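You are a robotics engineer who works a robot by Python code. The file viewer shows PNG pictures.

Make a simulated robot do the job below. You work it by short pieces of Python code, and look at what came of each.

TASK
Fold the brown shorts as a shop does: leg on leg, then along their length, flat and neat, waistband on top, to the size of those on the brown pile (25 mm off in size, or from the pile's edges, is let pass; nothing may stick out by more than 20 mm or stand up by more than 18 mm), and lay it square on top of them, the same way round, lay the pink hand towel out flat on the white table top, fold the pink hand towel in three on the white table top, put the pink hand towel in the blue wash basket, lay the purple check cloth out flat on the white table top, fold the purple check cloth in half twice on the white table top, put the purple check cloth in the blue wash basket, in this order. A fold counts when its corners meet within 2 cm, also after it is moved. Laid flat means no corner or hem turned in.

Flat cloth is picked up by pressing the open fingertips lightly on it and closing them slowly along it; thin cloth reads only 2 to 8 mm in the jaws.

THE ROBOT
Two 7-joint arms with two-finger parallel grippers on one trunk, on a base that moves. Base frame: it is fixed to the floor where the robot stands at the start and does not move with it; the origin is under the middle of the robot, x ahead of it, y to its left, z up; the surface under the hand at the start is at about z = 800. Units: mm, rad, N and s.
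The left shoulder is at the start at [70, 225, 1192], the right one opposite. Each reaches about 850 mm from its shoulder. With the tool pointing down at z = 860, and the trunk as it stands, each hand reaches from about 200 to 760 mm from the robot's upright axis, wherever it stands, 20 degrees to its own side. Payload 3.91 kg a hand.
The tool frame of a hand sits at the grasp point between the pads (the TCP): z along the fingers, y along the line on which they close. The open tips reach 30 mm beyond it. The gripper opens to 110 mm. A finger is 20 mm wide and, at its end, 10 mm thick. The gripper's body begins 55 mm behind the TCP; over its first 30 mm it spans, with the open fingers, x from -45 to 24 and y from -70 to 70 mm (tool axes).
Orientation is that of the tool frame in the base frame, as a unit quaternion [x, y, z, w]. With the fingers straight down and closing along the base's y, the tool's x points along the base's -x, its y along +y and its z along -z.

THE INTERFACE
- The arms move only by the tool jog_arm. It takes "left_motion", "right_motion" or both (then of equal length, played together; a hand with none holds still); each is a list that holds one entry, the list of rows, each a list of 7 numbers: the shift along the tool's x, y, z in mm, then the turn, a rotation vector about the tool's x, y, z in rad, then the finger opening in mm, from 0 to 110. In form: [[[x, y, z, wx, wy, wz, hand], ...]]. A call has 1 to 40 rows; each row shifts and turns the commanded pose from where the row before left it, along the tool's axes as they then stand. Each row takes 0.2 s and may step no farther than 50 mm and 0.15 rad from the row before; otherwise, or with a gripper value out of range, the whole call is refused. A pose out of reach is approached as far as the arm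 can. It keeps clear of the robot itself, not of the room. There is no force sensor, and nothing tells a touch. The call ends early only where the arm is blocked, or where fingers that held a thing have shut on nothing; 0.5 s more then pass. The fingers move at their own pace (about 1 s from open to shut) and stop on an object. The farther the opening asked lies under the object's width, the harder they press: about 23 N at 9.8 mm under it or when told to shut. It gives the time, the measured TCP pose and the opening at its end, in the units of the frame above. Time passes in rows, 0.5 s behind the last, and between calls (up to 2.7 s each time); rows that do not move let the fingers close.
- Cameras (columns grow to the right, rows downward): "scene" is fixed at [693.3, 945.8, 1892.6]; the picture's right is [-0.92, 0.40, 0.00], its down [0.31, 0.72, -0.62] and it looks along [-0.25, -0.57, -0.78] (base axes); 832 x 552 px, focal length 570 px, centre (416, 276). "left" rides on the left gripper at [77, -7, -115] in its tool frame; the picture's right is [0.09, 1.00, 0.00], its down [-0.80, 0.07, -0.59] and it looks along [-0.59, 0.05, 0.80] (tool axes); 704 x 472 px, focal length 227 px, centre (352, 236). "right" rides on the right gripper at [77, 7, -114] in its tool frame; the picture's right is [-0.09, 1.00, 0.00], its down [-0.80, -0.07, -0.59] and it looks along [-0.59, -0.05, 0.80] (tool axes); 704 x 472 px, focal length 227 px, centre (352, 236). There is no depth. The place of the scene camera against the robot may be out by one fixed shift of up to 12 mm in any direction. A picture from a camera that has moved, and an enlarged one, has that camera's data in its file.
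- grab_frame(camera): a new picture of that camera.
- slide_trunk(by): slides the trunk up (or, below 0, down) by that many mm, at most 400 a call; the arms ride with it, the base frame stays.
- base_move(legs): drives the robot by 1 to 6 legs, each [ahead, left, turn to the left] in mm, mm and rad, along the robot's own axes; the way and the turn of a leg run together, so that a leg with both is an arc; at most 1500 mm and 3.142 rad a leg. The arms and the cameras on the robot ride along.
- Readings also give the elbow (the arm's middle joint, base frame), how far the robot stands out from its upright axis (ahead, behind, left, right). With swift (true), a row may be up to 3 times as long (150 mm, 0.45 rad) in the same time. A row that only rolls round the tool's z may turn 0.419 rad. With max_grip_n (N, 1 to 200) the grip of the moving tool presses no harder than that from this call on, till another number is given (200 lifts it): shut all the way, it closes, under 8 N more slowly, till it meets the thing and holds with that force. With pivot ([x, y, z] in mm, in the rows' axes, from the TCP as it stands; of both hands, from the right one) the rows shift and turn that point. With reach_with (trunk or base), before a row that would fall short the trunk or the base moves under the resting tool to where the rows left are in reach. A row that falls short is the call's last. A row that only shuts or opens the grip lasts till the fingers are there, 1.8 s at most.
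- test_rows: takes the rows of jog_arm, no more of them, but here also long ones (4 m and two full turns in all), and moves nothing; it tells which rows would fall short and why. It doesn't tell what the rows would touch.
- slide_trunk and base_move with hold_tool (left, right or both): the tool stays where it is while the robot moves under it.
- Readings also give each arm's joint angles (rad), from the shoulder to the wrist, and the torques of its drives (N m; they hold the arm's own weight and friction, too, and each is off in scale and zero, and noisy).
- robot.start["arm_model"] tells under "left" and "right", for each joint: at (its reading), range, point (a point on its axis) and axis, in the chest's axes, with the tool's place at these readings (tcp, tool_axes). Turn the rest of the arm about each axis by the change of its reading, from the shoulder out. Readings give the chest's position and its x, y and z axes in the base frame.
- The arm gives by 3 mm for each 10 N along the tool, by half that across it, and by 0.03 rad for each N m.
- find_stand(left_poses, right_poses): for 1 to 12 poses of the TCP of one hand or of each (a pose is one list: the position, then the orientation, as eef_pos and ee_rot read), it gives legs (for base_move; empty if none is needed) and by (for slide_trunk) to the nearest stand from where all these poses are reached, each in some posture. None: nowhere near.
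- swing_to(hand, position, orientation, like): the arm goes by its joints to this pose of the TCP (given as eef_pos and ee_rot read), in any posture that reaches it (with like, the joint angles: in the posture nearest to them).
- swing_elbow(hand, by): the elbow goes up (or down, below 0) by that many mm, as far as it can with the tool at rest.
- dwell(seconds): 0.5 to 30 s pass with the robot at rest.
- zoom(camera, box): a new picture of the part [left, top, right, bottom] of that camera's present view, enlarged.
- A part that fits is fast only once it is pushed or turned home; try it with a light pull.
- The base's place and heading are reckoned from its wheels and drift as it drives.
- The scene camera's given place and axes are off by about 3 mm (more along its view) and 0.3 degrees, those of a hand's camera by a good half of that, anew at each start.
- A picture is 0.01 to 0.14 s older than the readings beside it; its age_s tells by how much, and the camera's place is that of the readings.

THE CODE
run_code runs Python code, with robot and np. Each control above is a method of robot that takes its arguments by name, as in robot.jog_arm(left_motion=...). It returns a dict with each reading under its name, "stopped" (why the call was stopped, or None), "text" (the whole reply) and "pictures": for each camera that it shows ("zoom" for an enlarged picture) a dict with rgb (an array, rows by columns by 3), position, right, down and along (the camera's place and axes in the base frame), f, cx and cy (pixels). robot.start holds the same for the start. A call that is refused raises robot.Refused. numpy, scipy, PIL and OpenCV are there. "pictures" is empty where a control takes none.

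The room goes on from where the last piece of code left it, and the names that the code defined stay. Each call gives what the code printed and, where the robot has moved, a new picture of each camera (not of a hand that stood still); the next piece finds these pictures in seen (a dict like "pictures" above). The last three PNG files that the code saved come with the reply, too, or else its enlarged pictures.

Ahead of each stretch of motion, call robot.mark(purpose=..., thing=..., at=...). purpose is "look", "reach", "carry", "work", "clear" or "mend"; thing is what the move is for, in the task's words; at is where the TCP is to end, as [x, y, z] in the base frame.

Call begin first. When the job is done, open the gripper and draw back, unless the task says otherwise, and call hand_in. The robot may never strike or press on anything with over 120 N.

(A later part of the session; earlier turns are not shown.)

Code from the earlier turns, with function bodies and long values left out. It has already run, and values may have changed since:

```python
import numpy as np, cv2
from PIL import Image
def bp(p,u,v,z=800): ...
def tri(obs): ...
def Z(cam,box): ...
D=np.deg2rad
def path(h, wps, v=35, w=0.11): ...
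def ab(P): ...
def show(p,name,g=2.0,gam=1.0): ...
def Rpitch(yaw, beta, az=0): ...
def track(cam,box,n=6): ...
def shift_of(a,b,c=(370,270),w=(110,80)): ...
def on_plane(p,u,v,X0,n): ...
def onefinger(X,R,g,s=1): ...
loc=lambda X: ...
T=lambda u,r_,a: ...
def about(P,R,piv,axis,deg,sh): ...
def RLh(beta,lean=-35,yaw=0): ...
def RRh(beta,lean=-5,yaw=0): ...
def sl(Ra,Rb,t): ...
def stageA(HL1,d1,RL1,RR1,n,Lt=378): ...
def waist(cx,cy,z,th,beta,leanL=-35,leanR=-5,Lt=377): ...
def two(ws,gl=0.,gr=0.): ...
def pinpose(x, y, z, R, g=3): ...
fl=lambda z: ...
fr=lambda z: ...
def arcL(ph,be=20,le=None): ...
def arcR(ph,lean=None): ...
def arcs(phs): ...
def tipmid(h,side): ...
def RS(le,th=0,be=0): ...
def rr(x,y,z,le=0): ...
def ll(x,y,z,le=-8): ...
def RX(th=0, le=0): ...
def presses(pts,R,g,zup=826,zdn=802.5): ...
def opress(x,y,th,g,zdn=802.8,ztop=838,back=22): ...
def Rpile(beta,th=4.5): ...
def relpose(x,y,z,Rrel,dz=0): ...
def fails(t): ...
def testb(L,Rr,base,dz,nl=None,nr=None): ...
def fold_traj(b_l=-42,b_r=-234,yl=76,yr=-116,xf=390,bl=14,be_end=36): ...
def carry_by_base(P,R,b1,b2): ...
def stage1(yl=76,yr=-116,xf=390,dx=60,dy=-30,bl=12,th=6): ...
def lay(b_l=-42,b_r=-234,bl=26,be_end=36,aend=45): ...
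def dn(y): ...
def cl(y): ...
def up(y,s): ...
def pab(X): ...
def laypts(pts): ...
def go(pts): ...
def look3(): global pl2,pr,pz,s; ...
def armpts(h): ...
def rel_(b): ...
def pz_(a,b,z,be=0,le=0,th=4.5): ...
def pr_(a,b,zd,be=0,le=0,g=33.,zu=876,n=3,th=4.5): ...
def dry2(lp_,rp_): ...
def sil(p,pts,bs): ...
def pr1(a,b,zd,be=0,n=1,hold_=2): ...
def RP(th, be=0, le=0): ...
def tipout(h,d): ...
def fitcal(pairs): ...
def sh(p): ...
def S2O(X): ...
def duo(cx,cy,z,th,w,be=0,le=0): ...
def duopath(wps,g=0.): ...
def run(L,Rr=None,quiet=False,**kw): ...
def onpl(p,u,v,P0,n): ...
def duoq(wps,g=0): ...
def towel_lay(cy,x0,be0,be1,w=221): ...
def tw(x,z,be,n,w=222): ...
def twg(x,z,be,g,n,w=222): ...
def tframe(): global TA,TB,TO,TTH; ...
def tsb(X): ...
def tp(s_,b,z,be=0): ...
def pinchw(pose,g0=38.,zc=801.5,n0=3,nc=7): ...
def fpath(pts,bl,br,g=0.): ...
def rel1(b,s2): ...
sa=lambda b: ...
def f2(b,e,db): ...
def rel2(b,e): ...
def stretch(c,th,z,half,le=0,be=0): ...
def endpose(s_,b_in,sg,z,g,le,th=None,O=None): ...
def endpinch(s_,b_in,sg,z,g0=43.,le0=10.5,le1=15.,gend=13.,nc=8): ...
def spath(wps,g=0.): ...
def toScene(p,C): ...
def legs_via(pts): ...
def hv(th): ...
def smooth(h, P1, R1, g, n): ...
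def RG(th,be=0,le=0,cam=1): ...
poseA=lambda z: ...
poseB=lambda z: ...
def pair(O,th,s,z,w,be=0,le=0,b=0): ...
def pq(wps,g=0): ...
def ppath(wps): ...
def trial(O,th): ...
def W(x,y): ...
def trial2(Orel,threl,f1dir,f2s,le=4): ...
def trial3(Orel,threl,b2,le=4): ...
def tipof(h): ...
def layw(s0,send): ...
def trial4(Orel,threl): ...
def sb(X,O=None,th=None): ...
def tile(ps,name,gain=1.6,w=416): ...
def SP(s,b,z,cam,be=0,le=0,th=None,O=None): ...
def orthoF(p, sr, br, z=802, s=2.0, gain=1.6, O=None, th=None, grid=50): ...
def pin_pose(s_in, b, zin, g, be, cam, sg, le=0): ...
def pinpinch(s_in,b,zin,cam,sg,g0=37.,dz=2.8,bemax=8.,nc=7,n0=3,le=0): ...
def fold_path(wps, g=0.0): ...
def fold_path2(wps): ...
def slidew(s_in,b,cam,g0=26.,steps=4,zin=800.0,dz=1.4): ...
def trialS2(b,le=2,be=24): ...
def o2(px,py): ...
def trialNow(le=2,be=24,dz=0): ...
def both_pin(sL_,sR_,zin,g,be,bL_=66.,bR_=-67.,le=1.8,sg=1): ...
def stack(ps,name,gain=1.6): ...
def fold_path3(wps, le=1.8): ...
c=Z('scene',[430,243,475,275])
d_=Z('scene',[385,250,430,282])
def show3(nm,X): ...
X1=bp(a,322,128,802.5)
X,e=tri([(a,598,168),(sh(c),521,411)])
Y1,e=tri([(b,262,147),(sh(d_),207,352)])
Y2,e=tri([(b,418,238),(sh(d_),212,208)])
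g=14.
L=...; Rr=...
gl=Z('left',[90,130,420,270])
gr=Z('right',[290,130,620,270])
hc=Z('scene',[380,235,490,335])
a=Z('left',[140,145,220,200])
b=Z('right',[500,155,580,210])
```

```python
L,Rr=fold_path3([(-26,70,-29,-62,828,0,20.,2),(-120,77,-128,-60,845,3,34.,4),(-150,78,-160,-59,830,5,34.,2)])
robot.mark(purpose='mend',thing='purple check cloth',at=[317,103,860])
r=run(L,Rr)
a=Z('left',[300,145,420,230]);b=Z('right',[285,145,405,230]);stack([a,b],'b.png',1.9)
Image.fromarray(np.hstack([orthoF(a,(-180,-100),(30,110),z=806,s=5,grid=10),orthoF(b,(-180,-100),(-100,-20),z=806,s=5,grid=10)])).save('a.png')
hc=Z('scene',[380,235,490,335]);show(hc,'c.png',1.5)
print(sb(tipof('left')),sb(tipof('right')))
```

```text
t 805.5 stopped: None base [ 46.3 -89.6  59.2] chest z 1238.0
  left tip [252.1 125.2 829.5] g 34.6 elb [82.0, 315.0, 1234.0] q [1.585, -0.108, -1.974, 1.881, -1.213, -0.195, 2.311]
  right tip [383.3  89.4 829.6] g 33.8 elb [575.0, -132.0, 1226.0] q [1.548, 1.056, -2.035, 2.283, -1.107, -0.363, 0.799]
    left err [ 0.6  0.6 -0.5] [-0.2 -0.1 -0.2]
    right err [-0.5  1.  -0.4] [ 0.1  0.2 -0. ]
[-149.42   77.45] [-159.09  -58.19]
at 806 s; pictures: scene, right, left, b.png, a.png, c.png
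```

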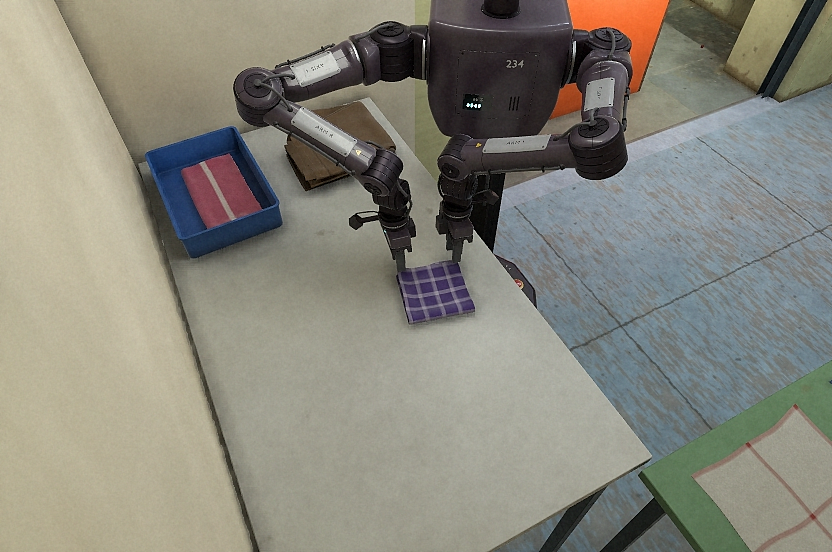

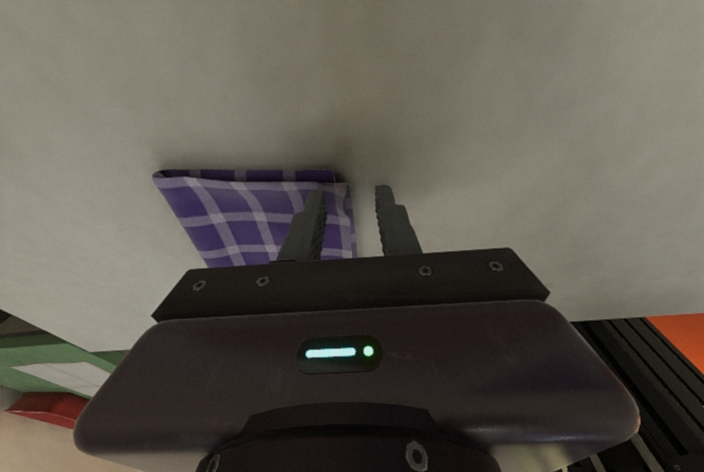

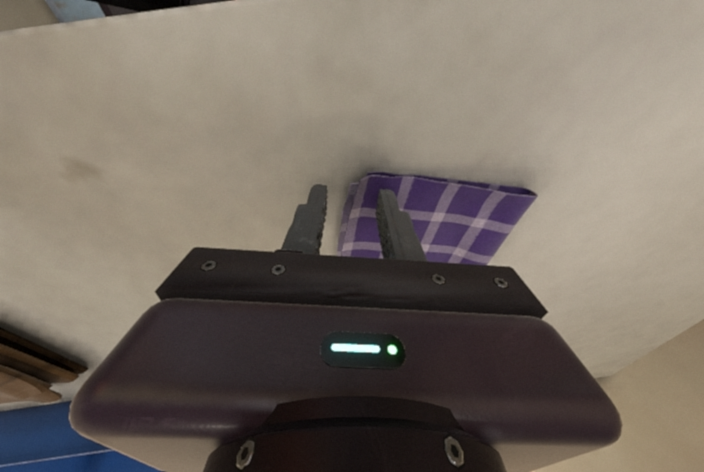

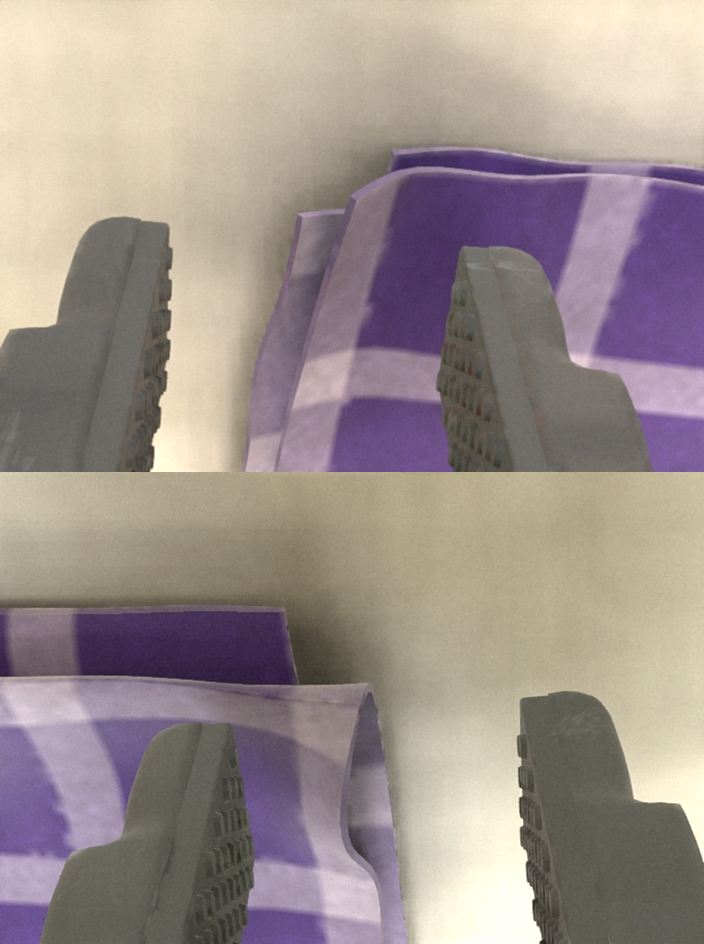

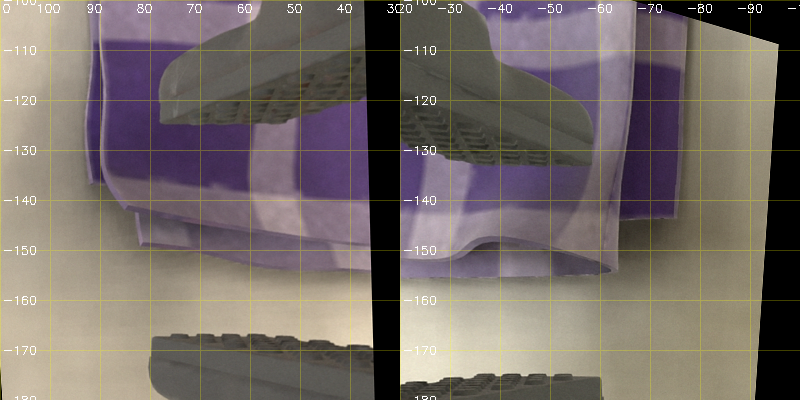

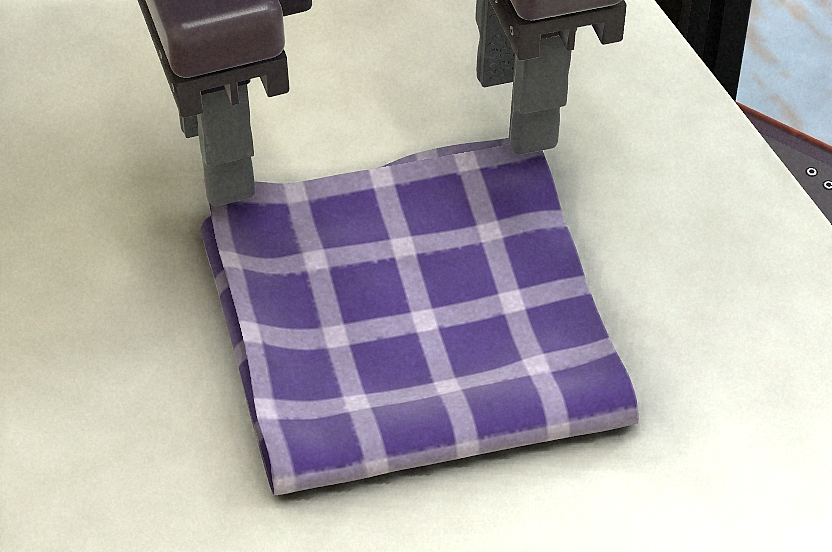

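```python
P={}
for nm,o in {'ply1':[(gl,197,152),(a,392,151)],'ply4':[(gl,145,168),(a,350,197)],'ply3':[(gl,141,178),(a,297,214)],'low':[(gr,503,173),(b,286,136)],'top':[(gr,578,210),(b,368,213)]}.items():
    X,e=tri(o);P[nm]=X;show3(nm,X);print('   ',np.round(e,1))
for i,j in [('ply1','ply3'),('ply1','ply4'),('ply3','ply4'),('low','top')]: print(i,j,np.linalg.norm(P[i]-P[j]).round(1),np.linalg.norm((P[i]-P[j])[:2]).round(1))
```

```text
ply1 [-136.3   90.7] 804.1
    [0.5 0.5]
ply4 [-143.5   89.7] 816.8
    [0.1 0.1]
ply3 [-149.8   84.5] 812.3
    [0.3 0.3]
low [-143.4  -74.6] 803.6
    [0.5 0.5]
top [-156.1  -69.9] 820.5
    [0.1 0.1]
ply1 ply3 17.0 14.8
ply1 ply4 14.7 7.3
ply3 ply4 9.3 8.1
low top 21.7 13.6
at 806 s; pictures: none, as the robot has not moved
```

```python
bL4,bR4=78.,-58.5
Lw=[];Rw=[]
def add(sL_,sR_,z,g,gc,be,n):
    a,b=both_pin(sL_,sR_,z,g,be,bL4,bR4,sg=-1);Lw.append((*a,float(gc),n));Rw.append((*b,float(gc),n))
add(-130,-138,813,33,33,1,2);add(-130,-138,805.3,33,33,1,2);add(-130,-138,805.3,33,30,1,1)
for g,gc,be in [(28,24,1),(23,19,0),(18,14,-2),(13,9,-4),(8,3,-4),(5,0,-3)]: add(-130,-138,805.3,g,gc,be,1)
add(-130,-138,808,4,0,0,3)
robot.mark(purpose='mend',thing='purple check cloth',at=[321,120,837])
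r=run(path('left',Lw),path('right',Rw))
a=Z('left',[295,160,405,240]);b=Z('right',[300,160,410,240]);stack([a,b],'b.png',1.9)
hc=Z('scene',[380,235,490,335]);show(hc,'c.png',1.5)
```

```text
t 809.3 stopped: None base [ 46.4 -89.6  59.2] chest z 1238.0
  left tip [255.  142.  808.2] g 2.5 elb [62.0, 331.0, 1220.0] q [1.538, -0.024, -2.004, 1.815, -1.127, -0.157, 2.154]
  right tip [386.9 108.8 808. ] g 4.0 elb [570.0, -90.9, 1216.0] q [1.503, 0.918, -2.011, 2.115, -1.136, -0.264, 0.799]
    left err [ 0.  -0.3  0.2] [-0.1 -0.2 -0.1]
    right err [-0.3  0.7  0. ] [0.1 0.2 0. ]
at 809 s; pictures: scene, right, left, b.png, c.png
```

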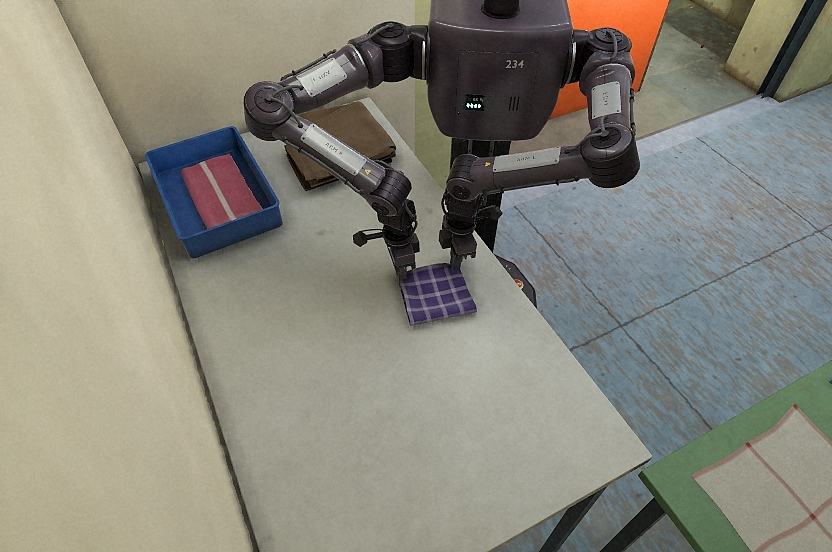

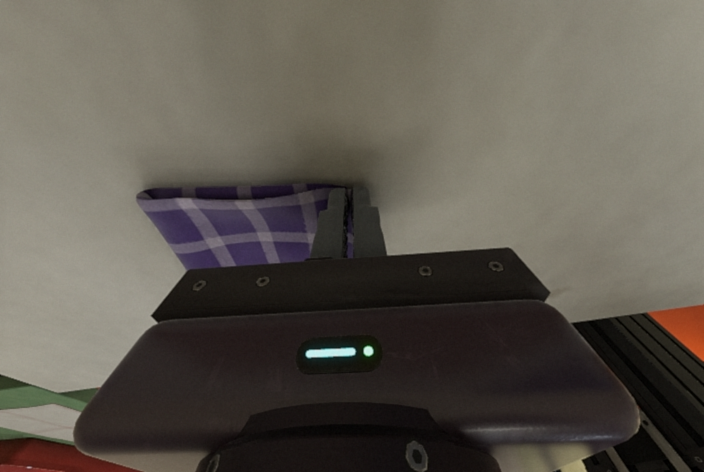

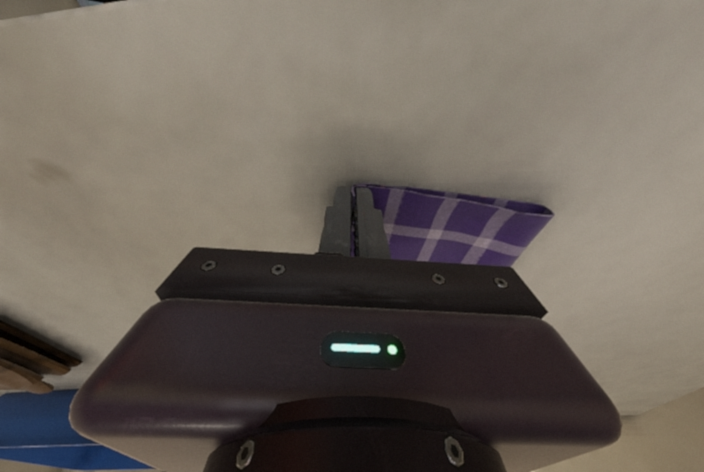

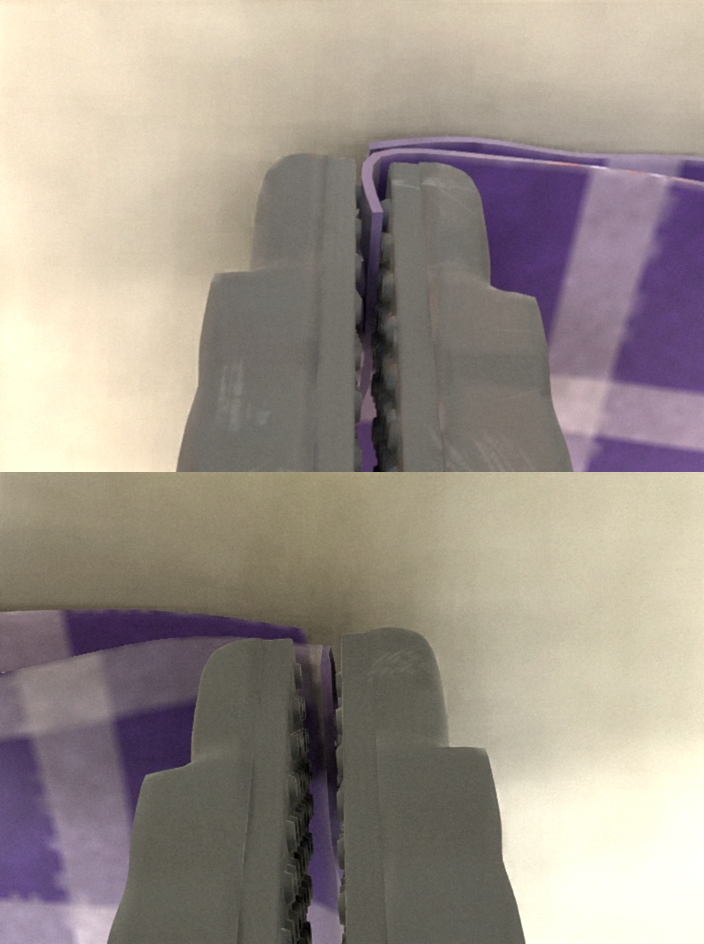

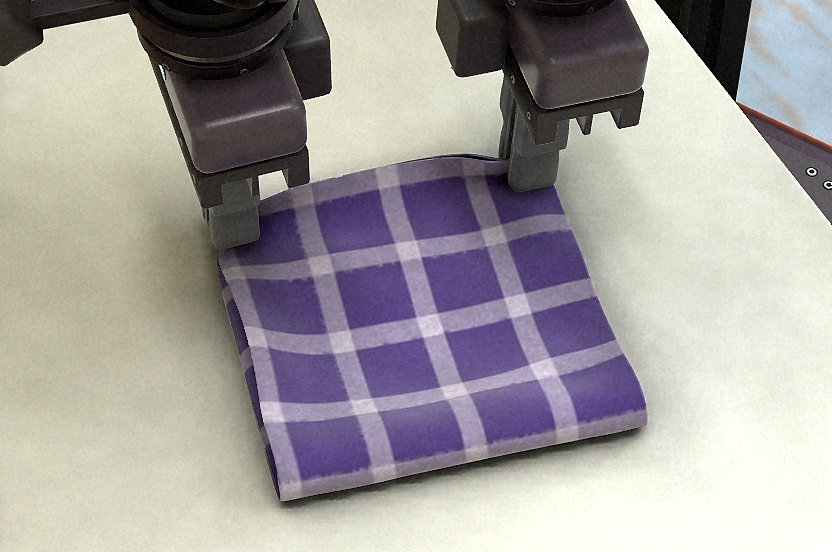

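```python
L,Rr=fold_path3([(-128,78,-136,-58.5,822,3,0.,2),(-110,78,-118,-59.5,852,8,0.,2),(-80,78,-88,-60.5,884,12,0.,2)])
r=run(L,Rr)
gl=Z('left',[250,110,490,270]);gr=Z('right',[210,110,450,270]);stack([gl,gr],'b.png',1.7)
hc=Z('scene',[380,230,490,345]);show(hc,'c.png',1.5)
```

```text
t 811.0 stopped: None base [ 46.3 -89.6  59.2] chest z 1237.7
  left tip [265.1 193.6 884.6] g 2.5 elb [65.0, 322.0, 1295.0] q [1.787, -0.047, -1.953, 1.918, -1.244, -0.106, 2.286]
  right tip [399.8 159.4 884.3] g 2.2 elb [574.0, -116.0, 1247.0] q [1.66, 1.007, -1.923, 2.239, -1.155, -0.274, 0.841]
    left err [0.1 0.2 0.6] [0.1 0.1 0. ]
    right err [0.5 0.7 0.3] [ 0.1  0.1 -0.3]
at 811 s; pictures: scene, right, left, b.png, c.png
```

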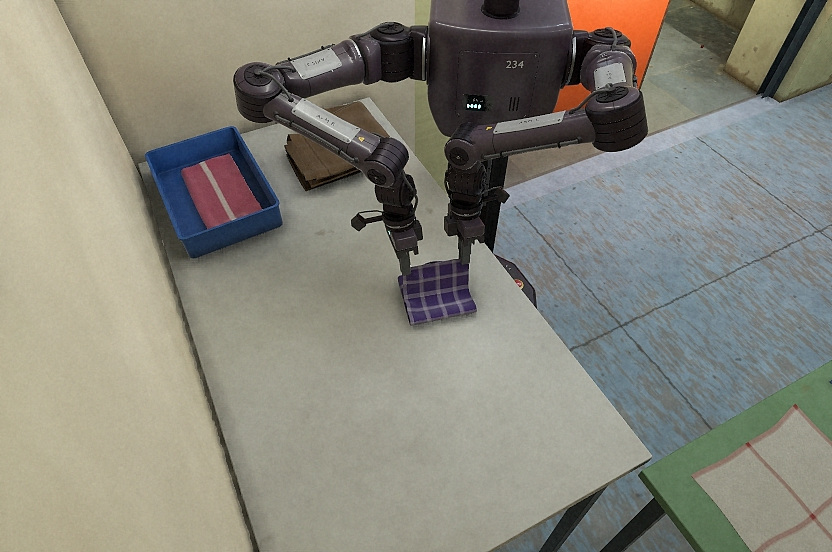

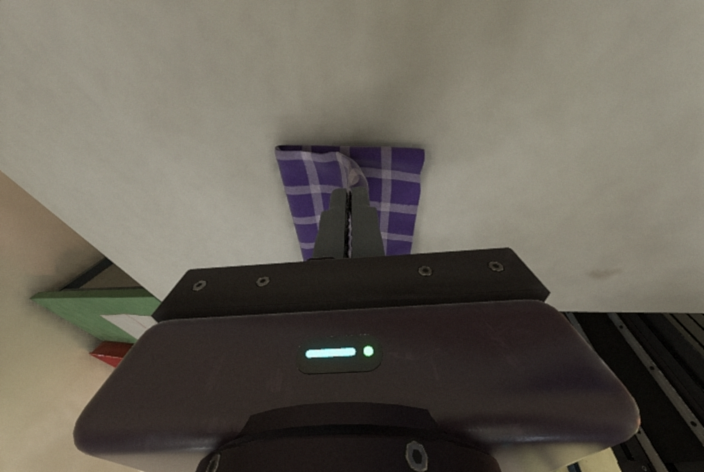

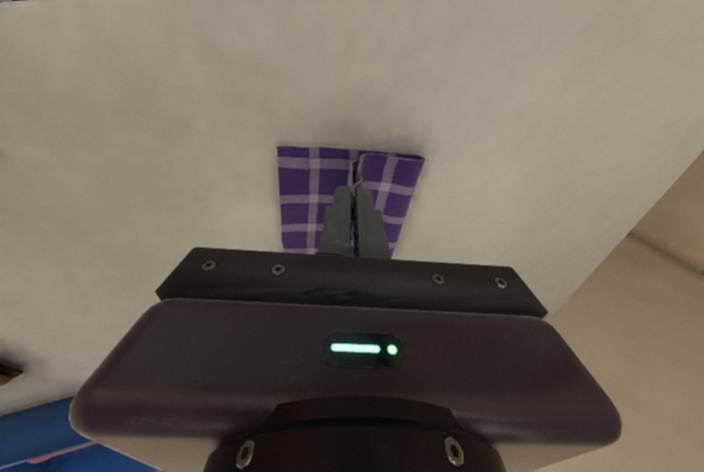

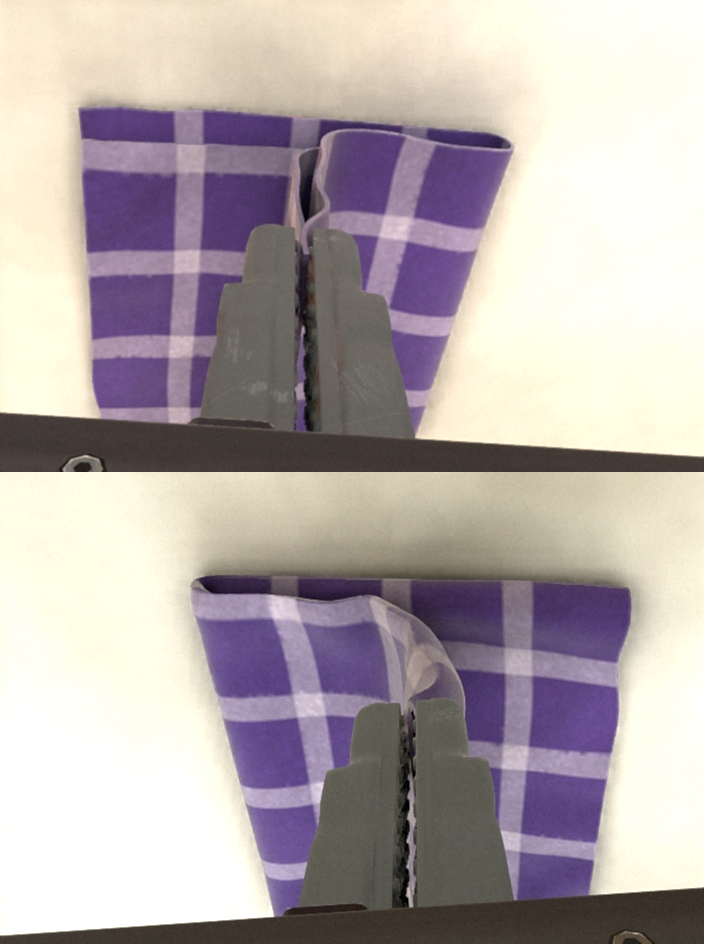

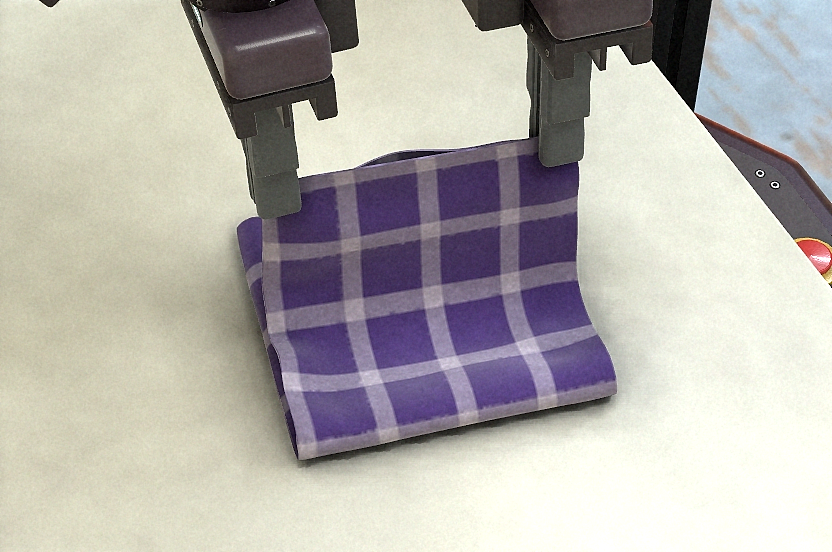

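```python
print('ply1',sb(bp(gl,79,108,804)),'low',sb(bp(gr,628,115,804)),'crease',sb(bp(gl,514,145,808)),sb(bp(gr,190,112,810)))
L,Rr=fold_path3([(-30,76,-37,-62,926,8,0.,3),(20,75,13,-63,940,2,0.,2),(62,73,55,-65,916,-4,0.,2),(88,72,81,-66,886,-6,0.,2)])
robot.mark(purpose='mend',thing='purple check cloth',at=[372,340,916])
r=run(L,Rr)
gl=Z('left',[110,110,420,270]);gr=Z('right',[290,110,600,270]);stack([gl,gr],'b.png',1.7)
hc=Z('scene',[380,240,500,365]);show(hc,'c.png',1.5)
```

```text
ply1 [-132.86   91.17] low [-138.46  -72.04] crease [15.57 83.92] [  6.18 -79.78]
t 814.3 stopped: None base [ 46.3 -89.6  59.2] chest z 1237.4
  left tip [303.2 357.5 886. ] g 2.5 elb [23.0, 352.0, 1278.0] q [1.735, 0.122, -2.032, 1.302, -1.15, 0.37, 1.543]
  right tip [438.4 324.3 885.9] g 2.2 elb [479.0, 73.0, 1280.0] q [1.752, 0.278, -2.115, 1.216, -1.223, 0.407, 0.6]
    left err [-0.3  0.4 -0. ] [ 0.1 -0.2  0. ]
    right err [ 0.9  0.6 -0.1] [ 0.3 -0.1 -0.2]
at 814 s; pictures: scene, right, left, b.png, c.png
```

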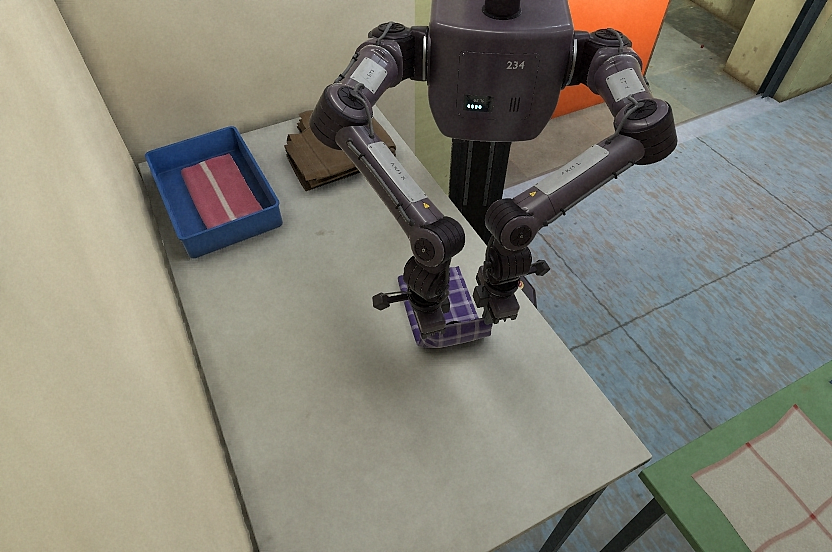

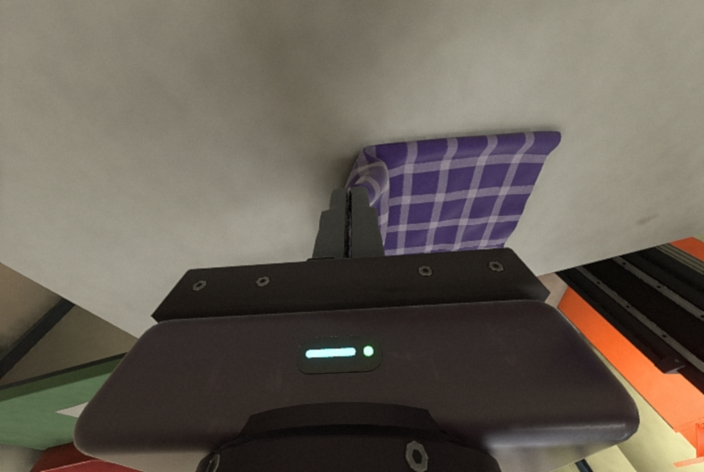

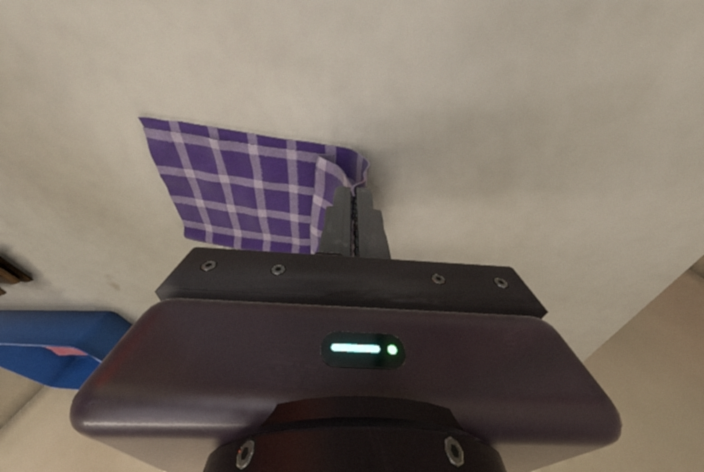

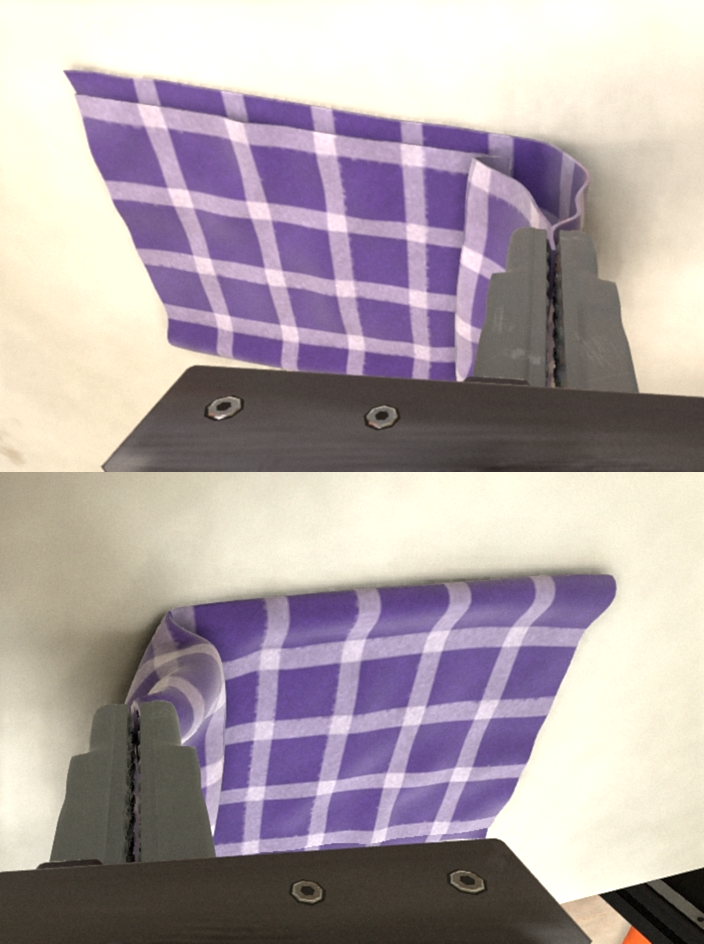

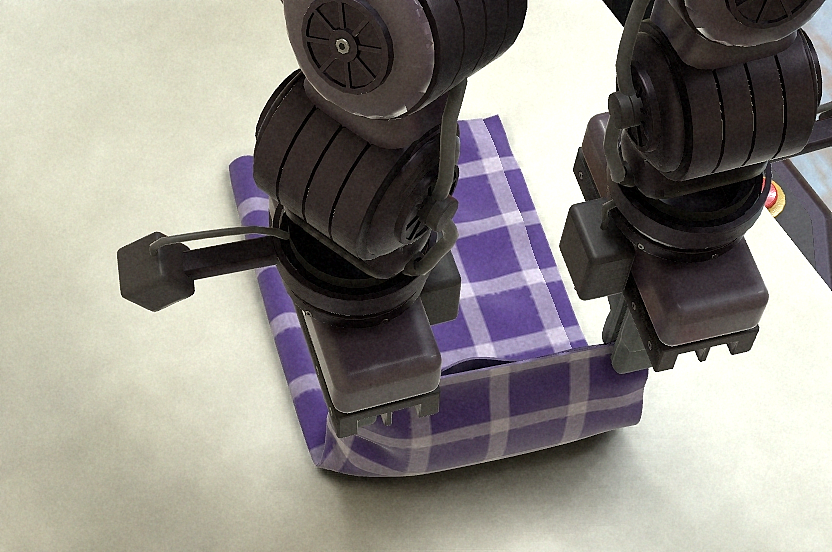

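```python
a=Z('left',[290,135,400,260]);b=Z('right',[330,130,420,260])
Image.fromarray(np.hstack([np.clip(a['rgb'][:,130:600]*1.8,0,255).astype(np.uint8),np.clip(b['rgb'][:,130:600]*1.8,0,255).astype(np.uint8)])).save('b.png')
c=Z('scene',[408,305,500,358]);show(c,'c.png',2.2)
print('ply1',sb(bp(gl,64,71,804)),'low',sb(bp(gr,615,105,806)))
for z in (803,815,830): print(z,sb(bp(gl,477,157,z)),sb(bp(gl,503,137,z)),sb(bp(gl,588,175,z)))
```

```text
ply1 [-134.5    90.82] low [-138.31  -71.68]
803 [46.89 74.82] [58.29 84.79] [96.74 72.79]
815 [49.53 79.11] [60.33 88.55] [96.73 77.19]
830 [52.84 84.47] [62.88 93.25] [96.72 82.69]
at 814 s; pictures: b.png, c.png
```

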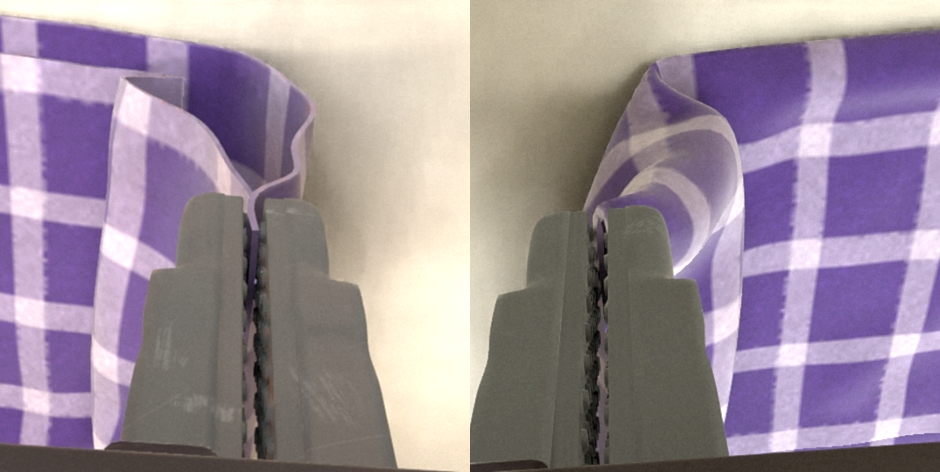

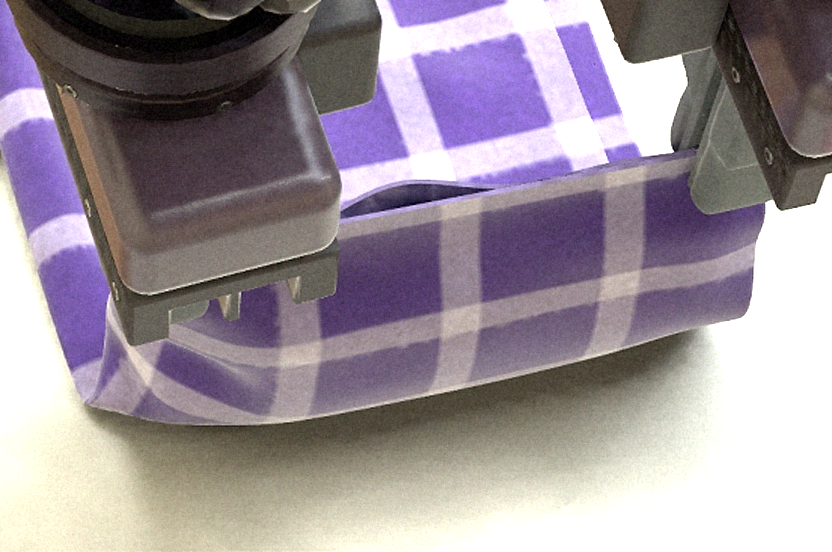

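```python
L,Rr=fold_path3([(66,74,59,-63,912,-3,0.,2),(36,76,29,-61,932,2,0.,2),(10,77,3,-60,937,6,0.,2),(-40,78,-47,-59,922,12,0.,3),(-82,78,-90,-58.5,884,17,0.,3)])
robot.mark(purpose='work',thing='purple check cloth',at=[330,172,912])
r=run(L,Rr)
gl=Z('left',[250,110,490,270]);gr=Z('right',[210,110,450,270]);stack([gl,gr],'b.png',1.7)
hc=Z('scene',[380,230,490,345]);show(hc,'c.png',1.5)
```

```text
t 817.1 stopped: None base [ 46.4 -89.6  59.2] chest z 1237.5
  left tip [264.7 191.3 884. ] g 2.5 elb [84.0, 302.0, 1309.0] q [1.841, -0.136, -1.997, 1.939, -1.241, -0.138, 2.389]
  right tip [398.6 157.1 883.5] g 2.2 elb [573.0, -126.0, 1269.0] q [1.819, 1.026, -2.145, 2.311, -0.99, -0.353, 0.834]
    left err [ 0.1 -0.2  0. ] [ 0.1 -0.  -0.1]
    right err [ 1.6 -0.2 -0.5] [ 0.2  0.1 -0.3]
at 818 s; pictures: scene, right, left, b.png, c.png
```

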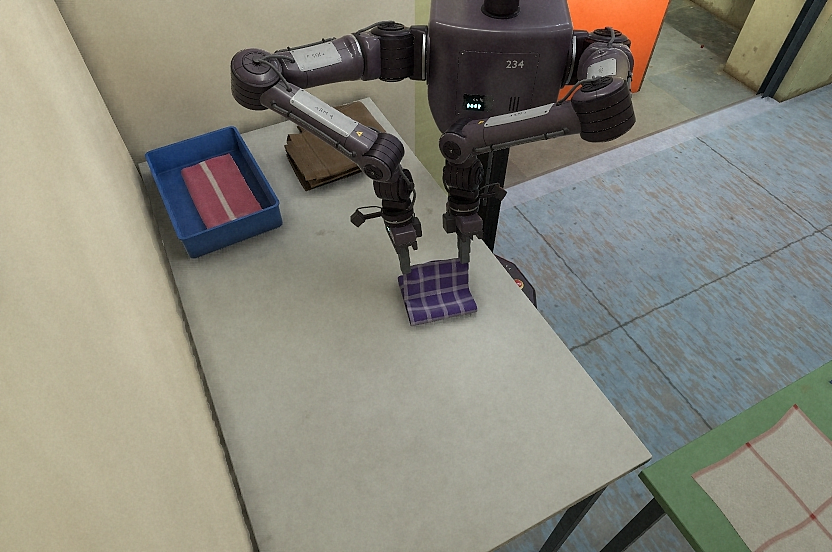

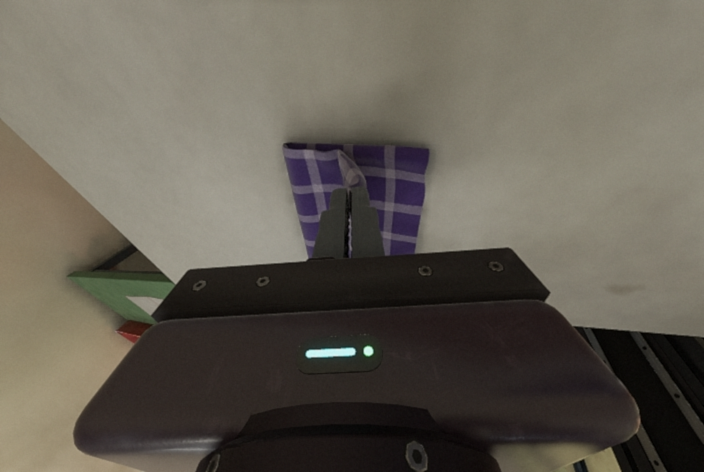

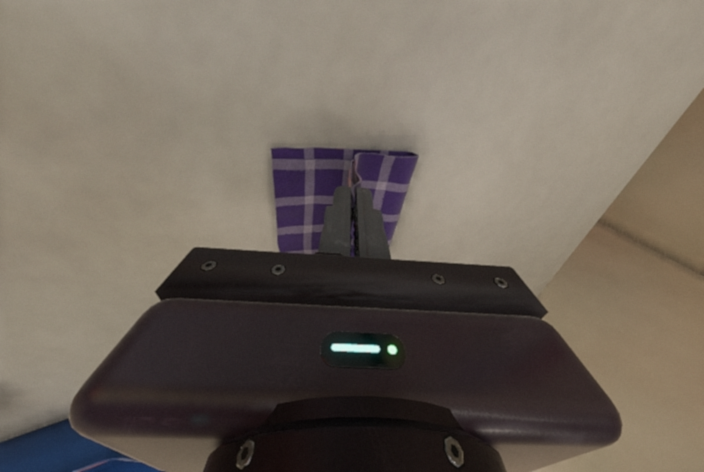

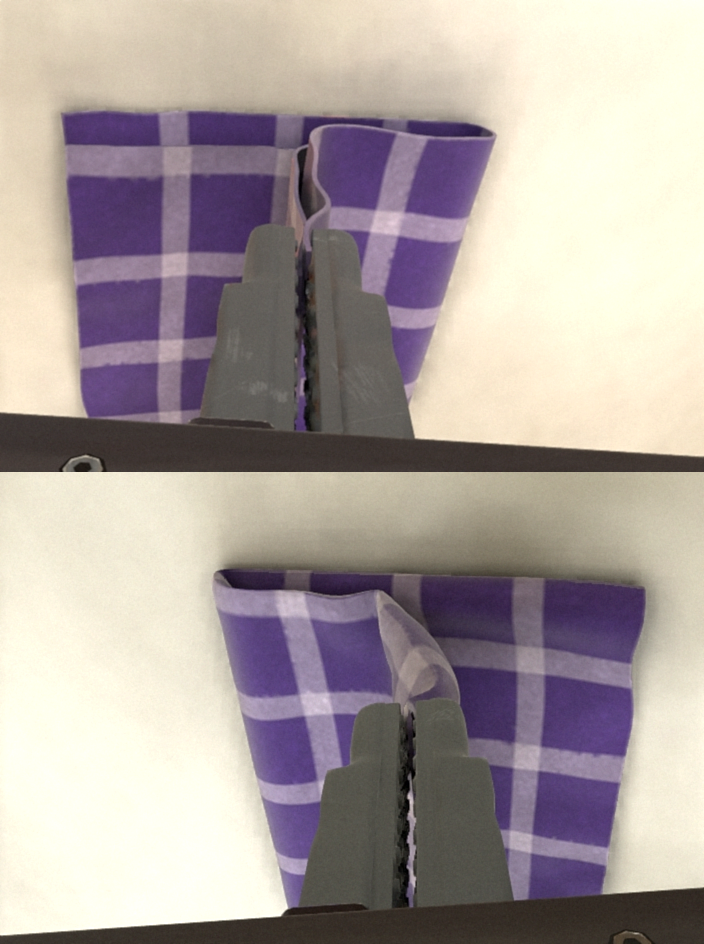

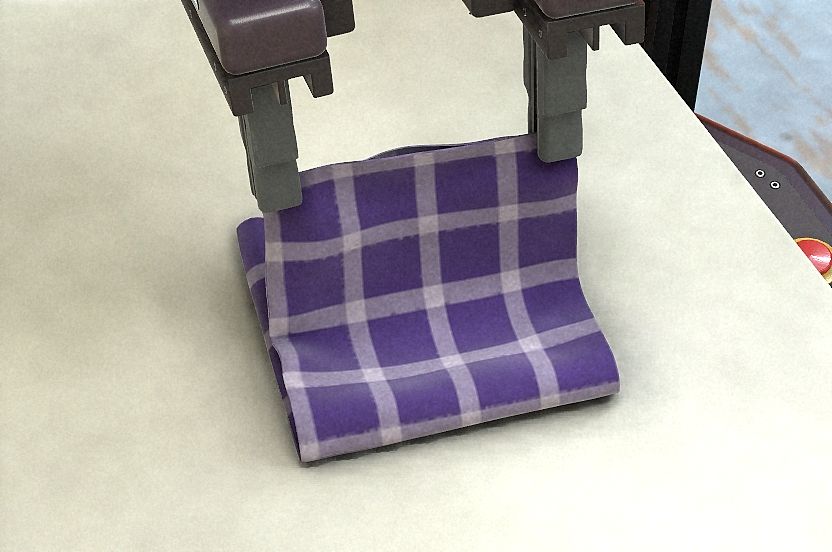

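```python
print('ply1',sb(bp(gl,61,113,804)),'low',sb(bp(gr,644,115,804)),'crease',sb(bp(gl,495,133,808)),sb(bp(gr,214,103,810)))
hs=sh(hc)
print(sb(bp(hs,619,391,808)),sb(bp(hs,301,461,806)))
```

```text
ply1 [-132.94   91.87] low [-138.28  -71.7 ] crease [16.2  86.18] [  5.24 -78.8 ]
[14.49 79.16] [ 11.18 -79.35]
at 818 s; pictures: none, as the robot has not moved
```

```python
bL5,bR5=78.5,-59.
def nearpin(z,g,be,sL_=-116.5,sR_=-123.5):
    return both_pin(sL_,sR_,z+6*np.sin(D(be)),g,be,bL5,bR5,sg=1)
Lw=[];Rw=[]
def add2(z,g,gc,be,n,**k):
    a,b=nearpin(z,g,be,**k);Lw.append((*a,float(gc),n));Rw.append((*b,float(gc),n))
add2(850,2.5,0,18,2,sL_=-108,sR_=-115);add2(815,2.5,0,18,2);add2(802,2.5,0,18,2)
robot.mark(purpose='mend',thing='purple check cloth',at=[324,136,833])
r=run(path('left',Lw),path('right',Rw))
gl=Z('left',[270,130,530,280]);gr=Z('right',[180,130,440,280]);stack([gl,gr],'b.png',1.7)
hc=Z('scene',[380,230,490,345]);show(hc,'c.png',1.5)
```

```text
t 819.1 stopped: None base [ 46.4 -89.6  59.2] chest z 1238.0
  left tip [258.5 159.3 806.7] g 2.5 elb [117.0, 281.0, 1244.0] q [1.63, -0.276, -2.129, 1.822, -1.222, -0.323, 2.449]
  right tip [392.6 126.2 806.4] g 2.2 elb [574.0, -147.0, 1218.0] q [1.511, 1.101, -2.168, 2.257, -0.74, -0.59, 0.565]
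    left err [0.6 0.3 2.3] [ 0.4 -0.4  0. ]
    right err [1.3 0.6 2. ] [ 0.4 -0.2 -0.2]
at 819 s; pictures: scene, right, left, b.png, c.png
```

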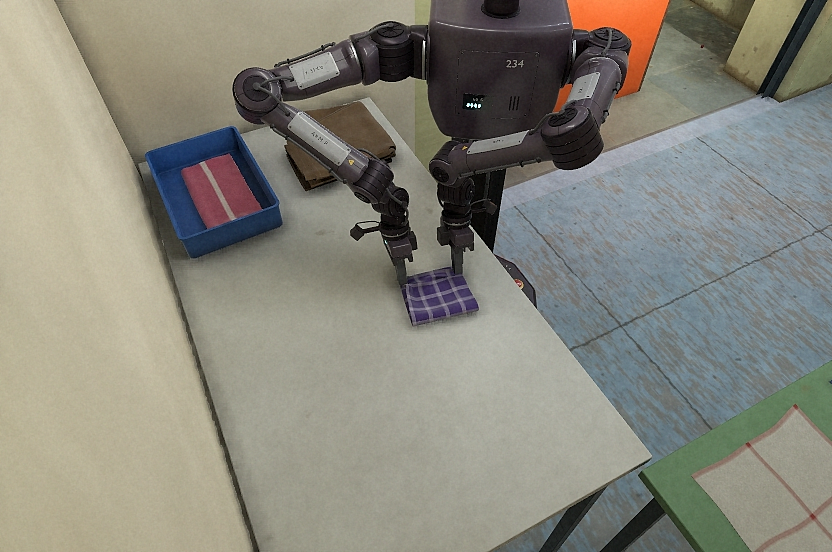

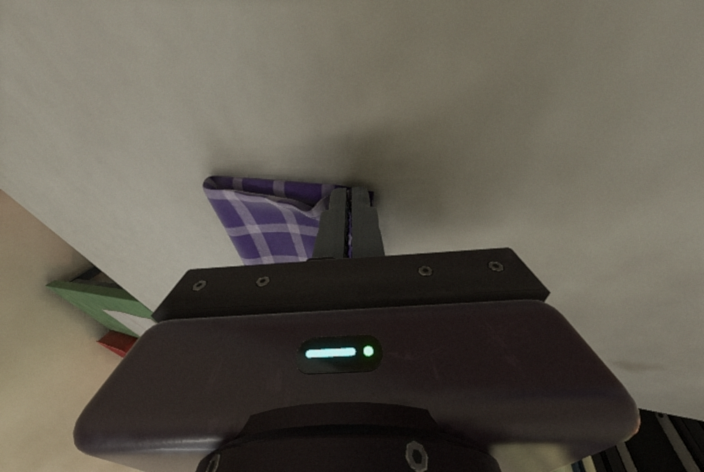

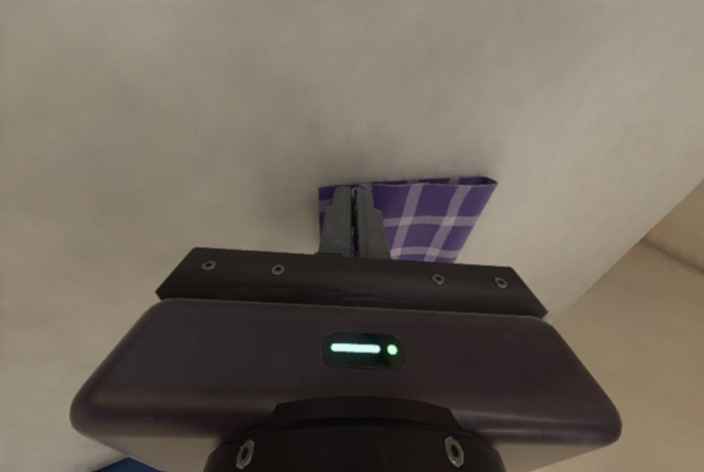

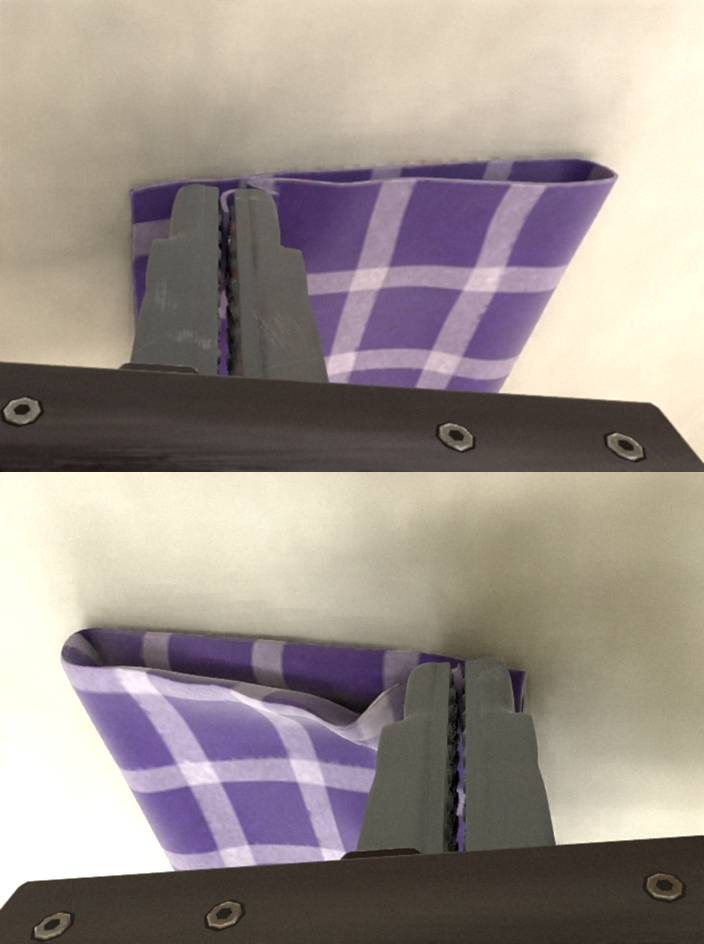

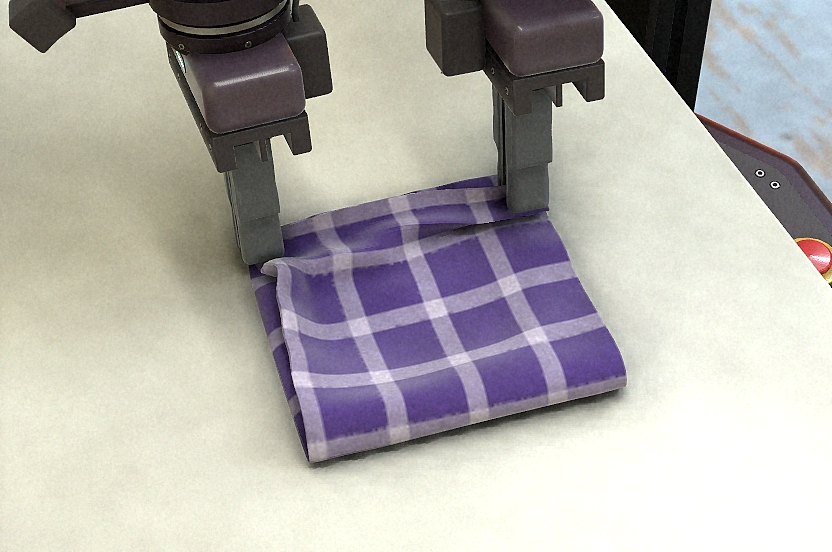

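```python
a=Z('left',[305,160,405,230]);b=Z('right',[285,160,385,230]);stack([a,b],'b.png',2.0)
c=Z('scene',[440,255,480,283]);d_=Z('scene',[398,268,438,296]);stack([c,d_],'c.png',1.7)
```

```text
at 819 s; pictures: b.png, c.png
```

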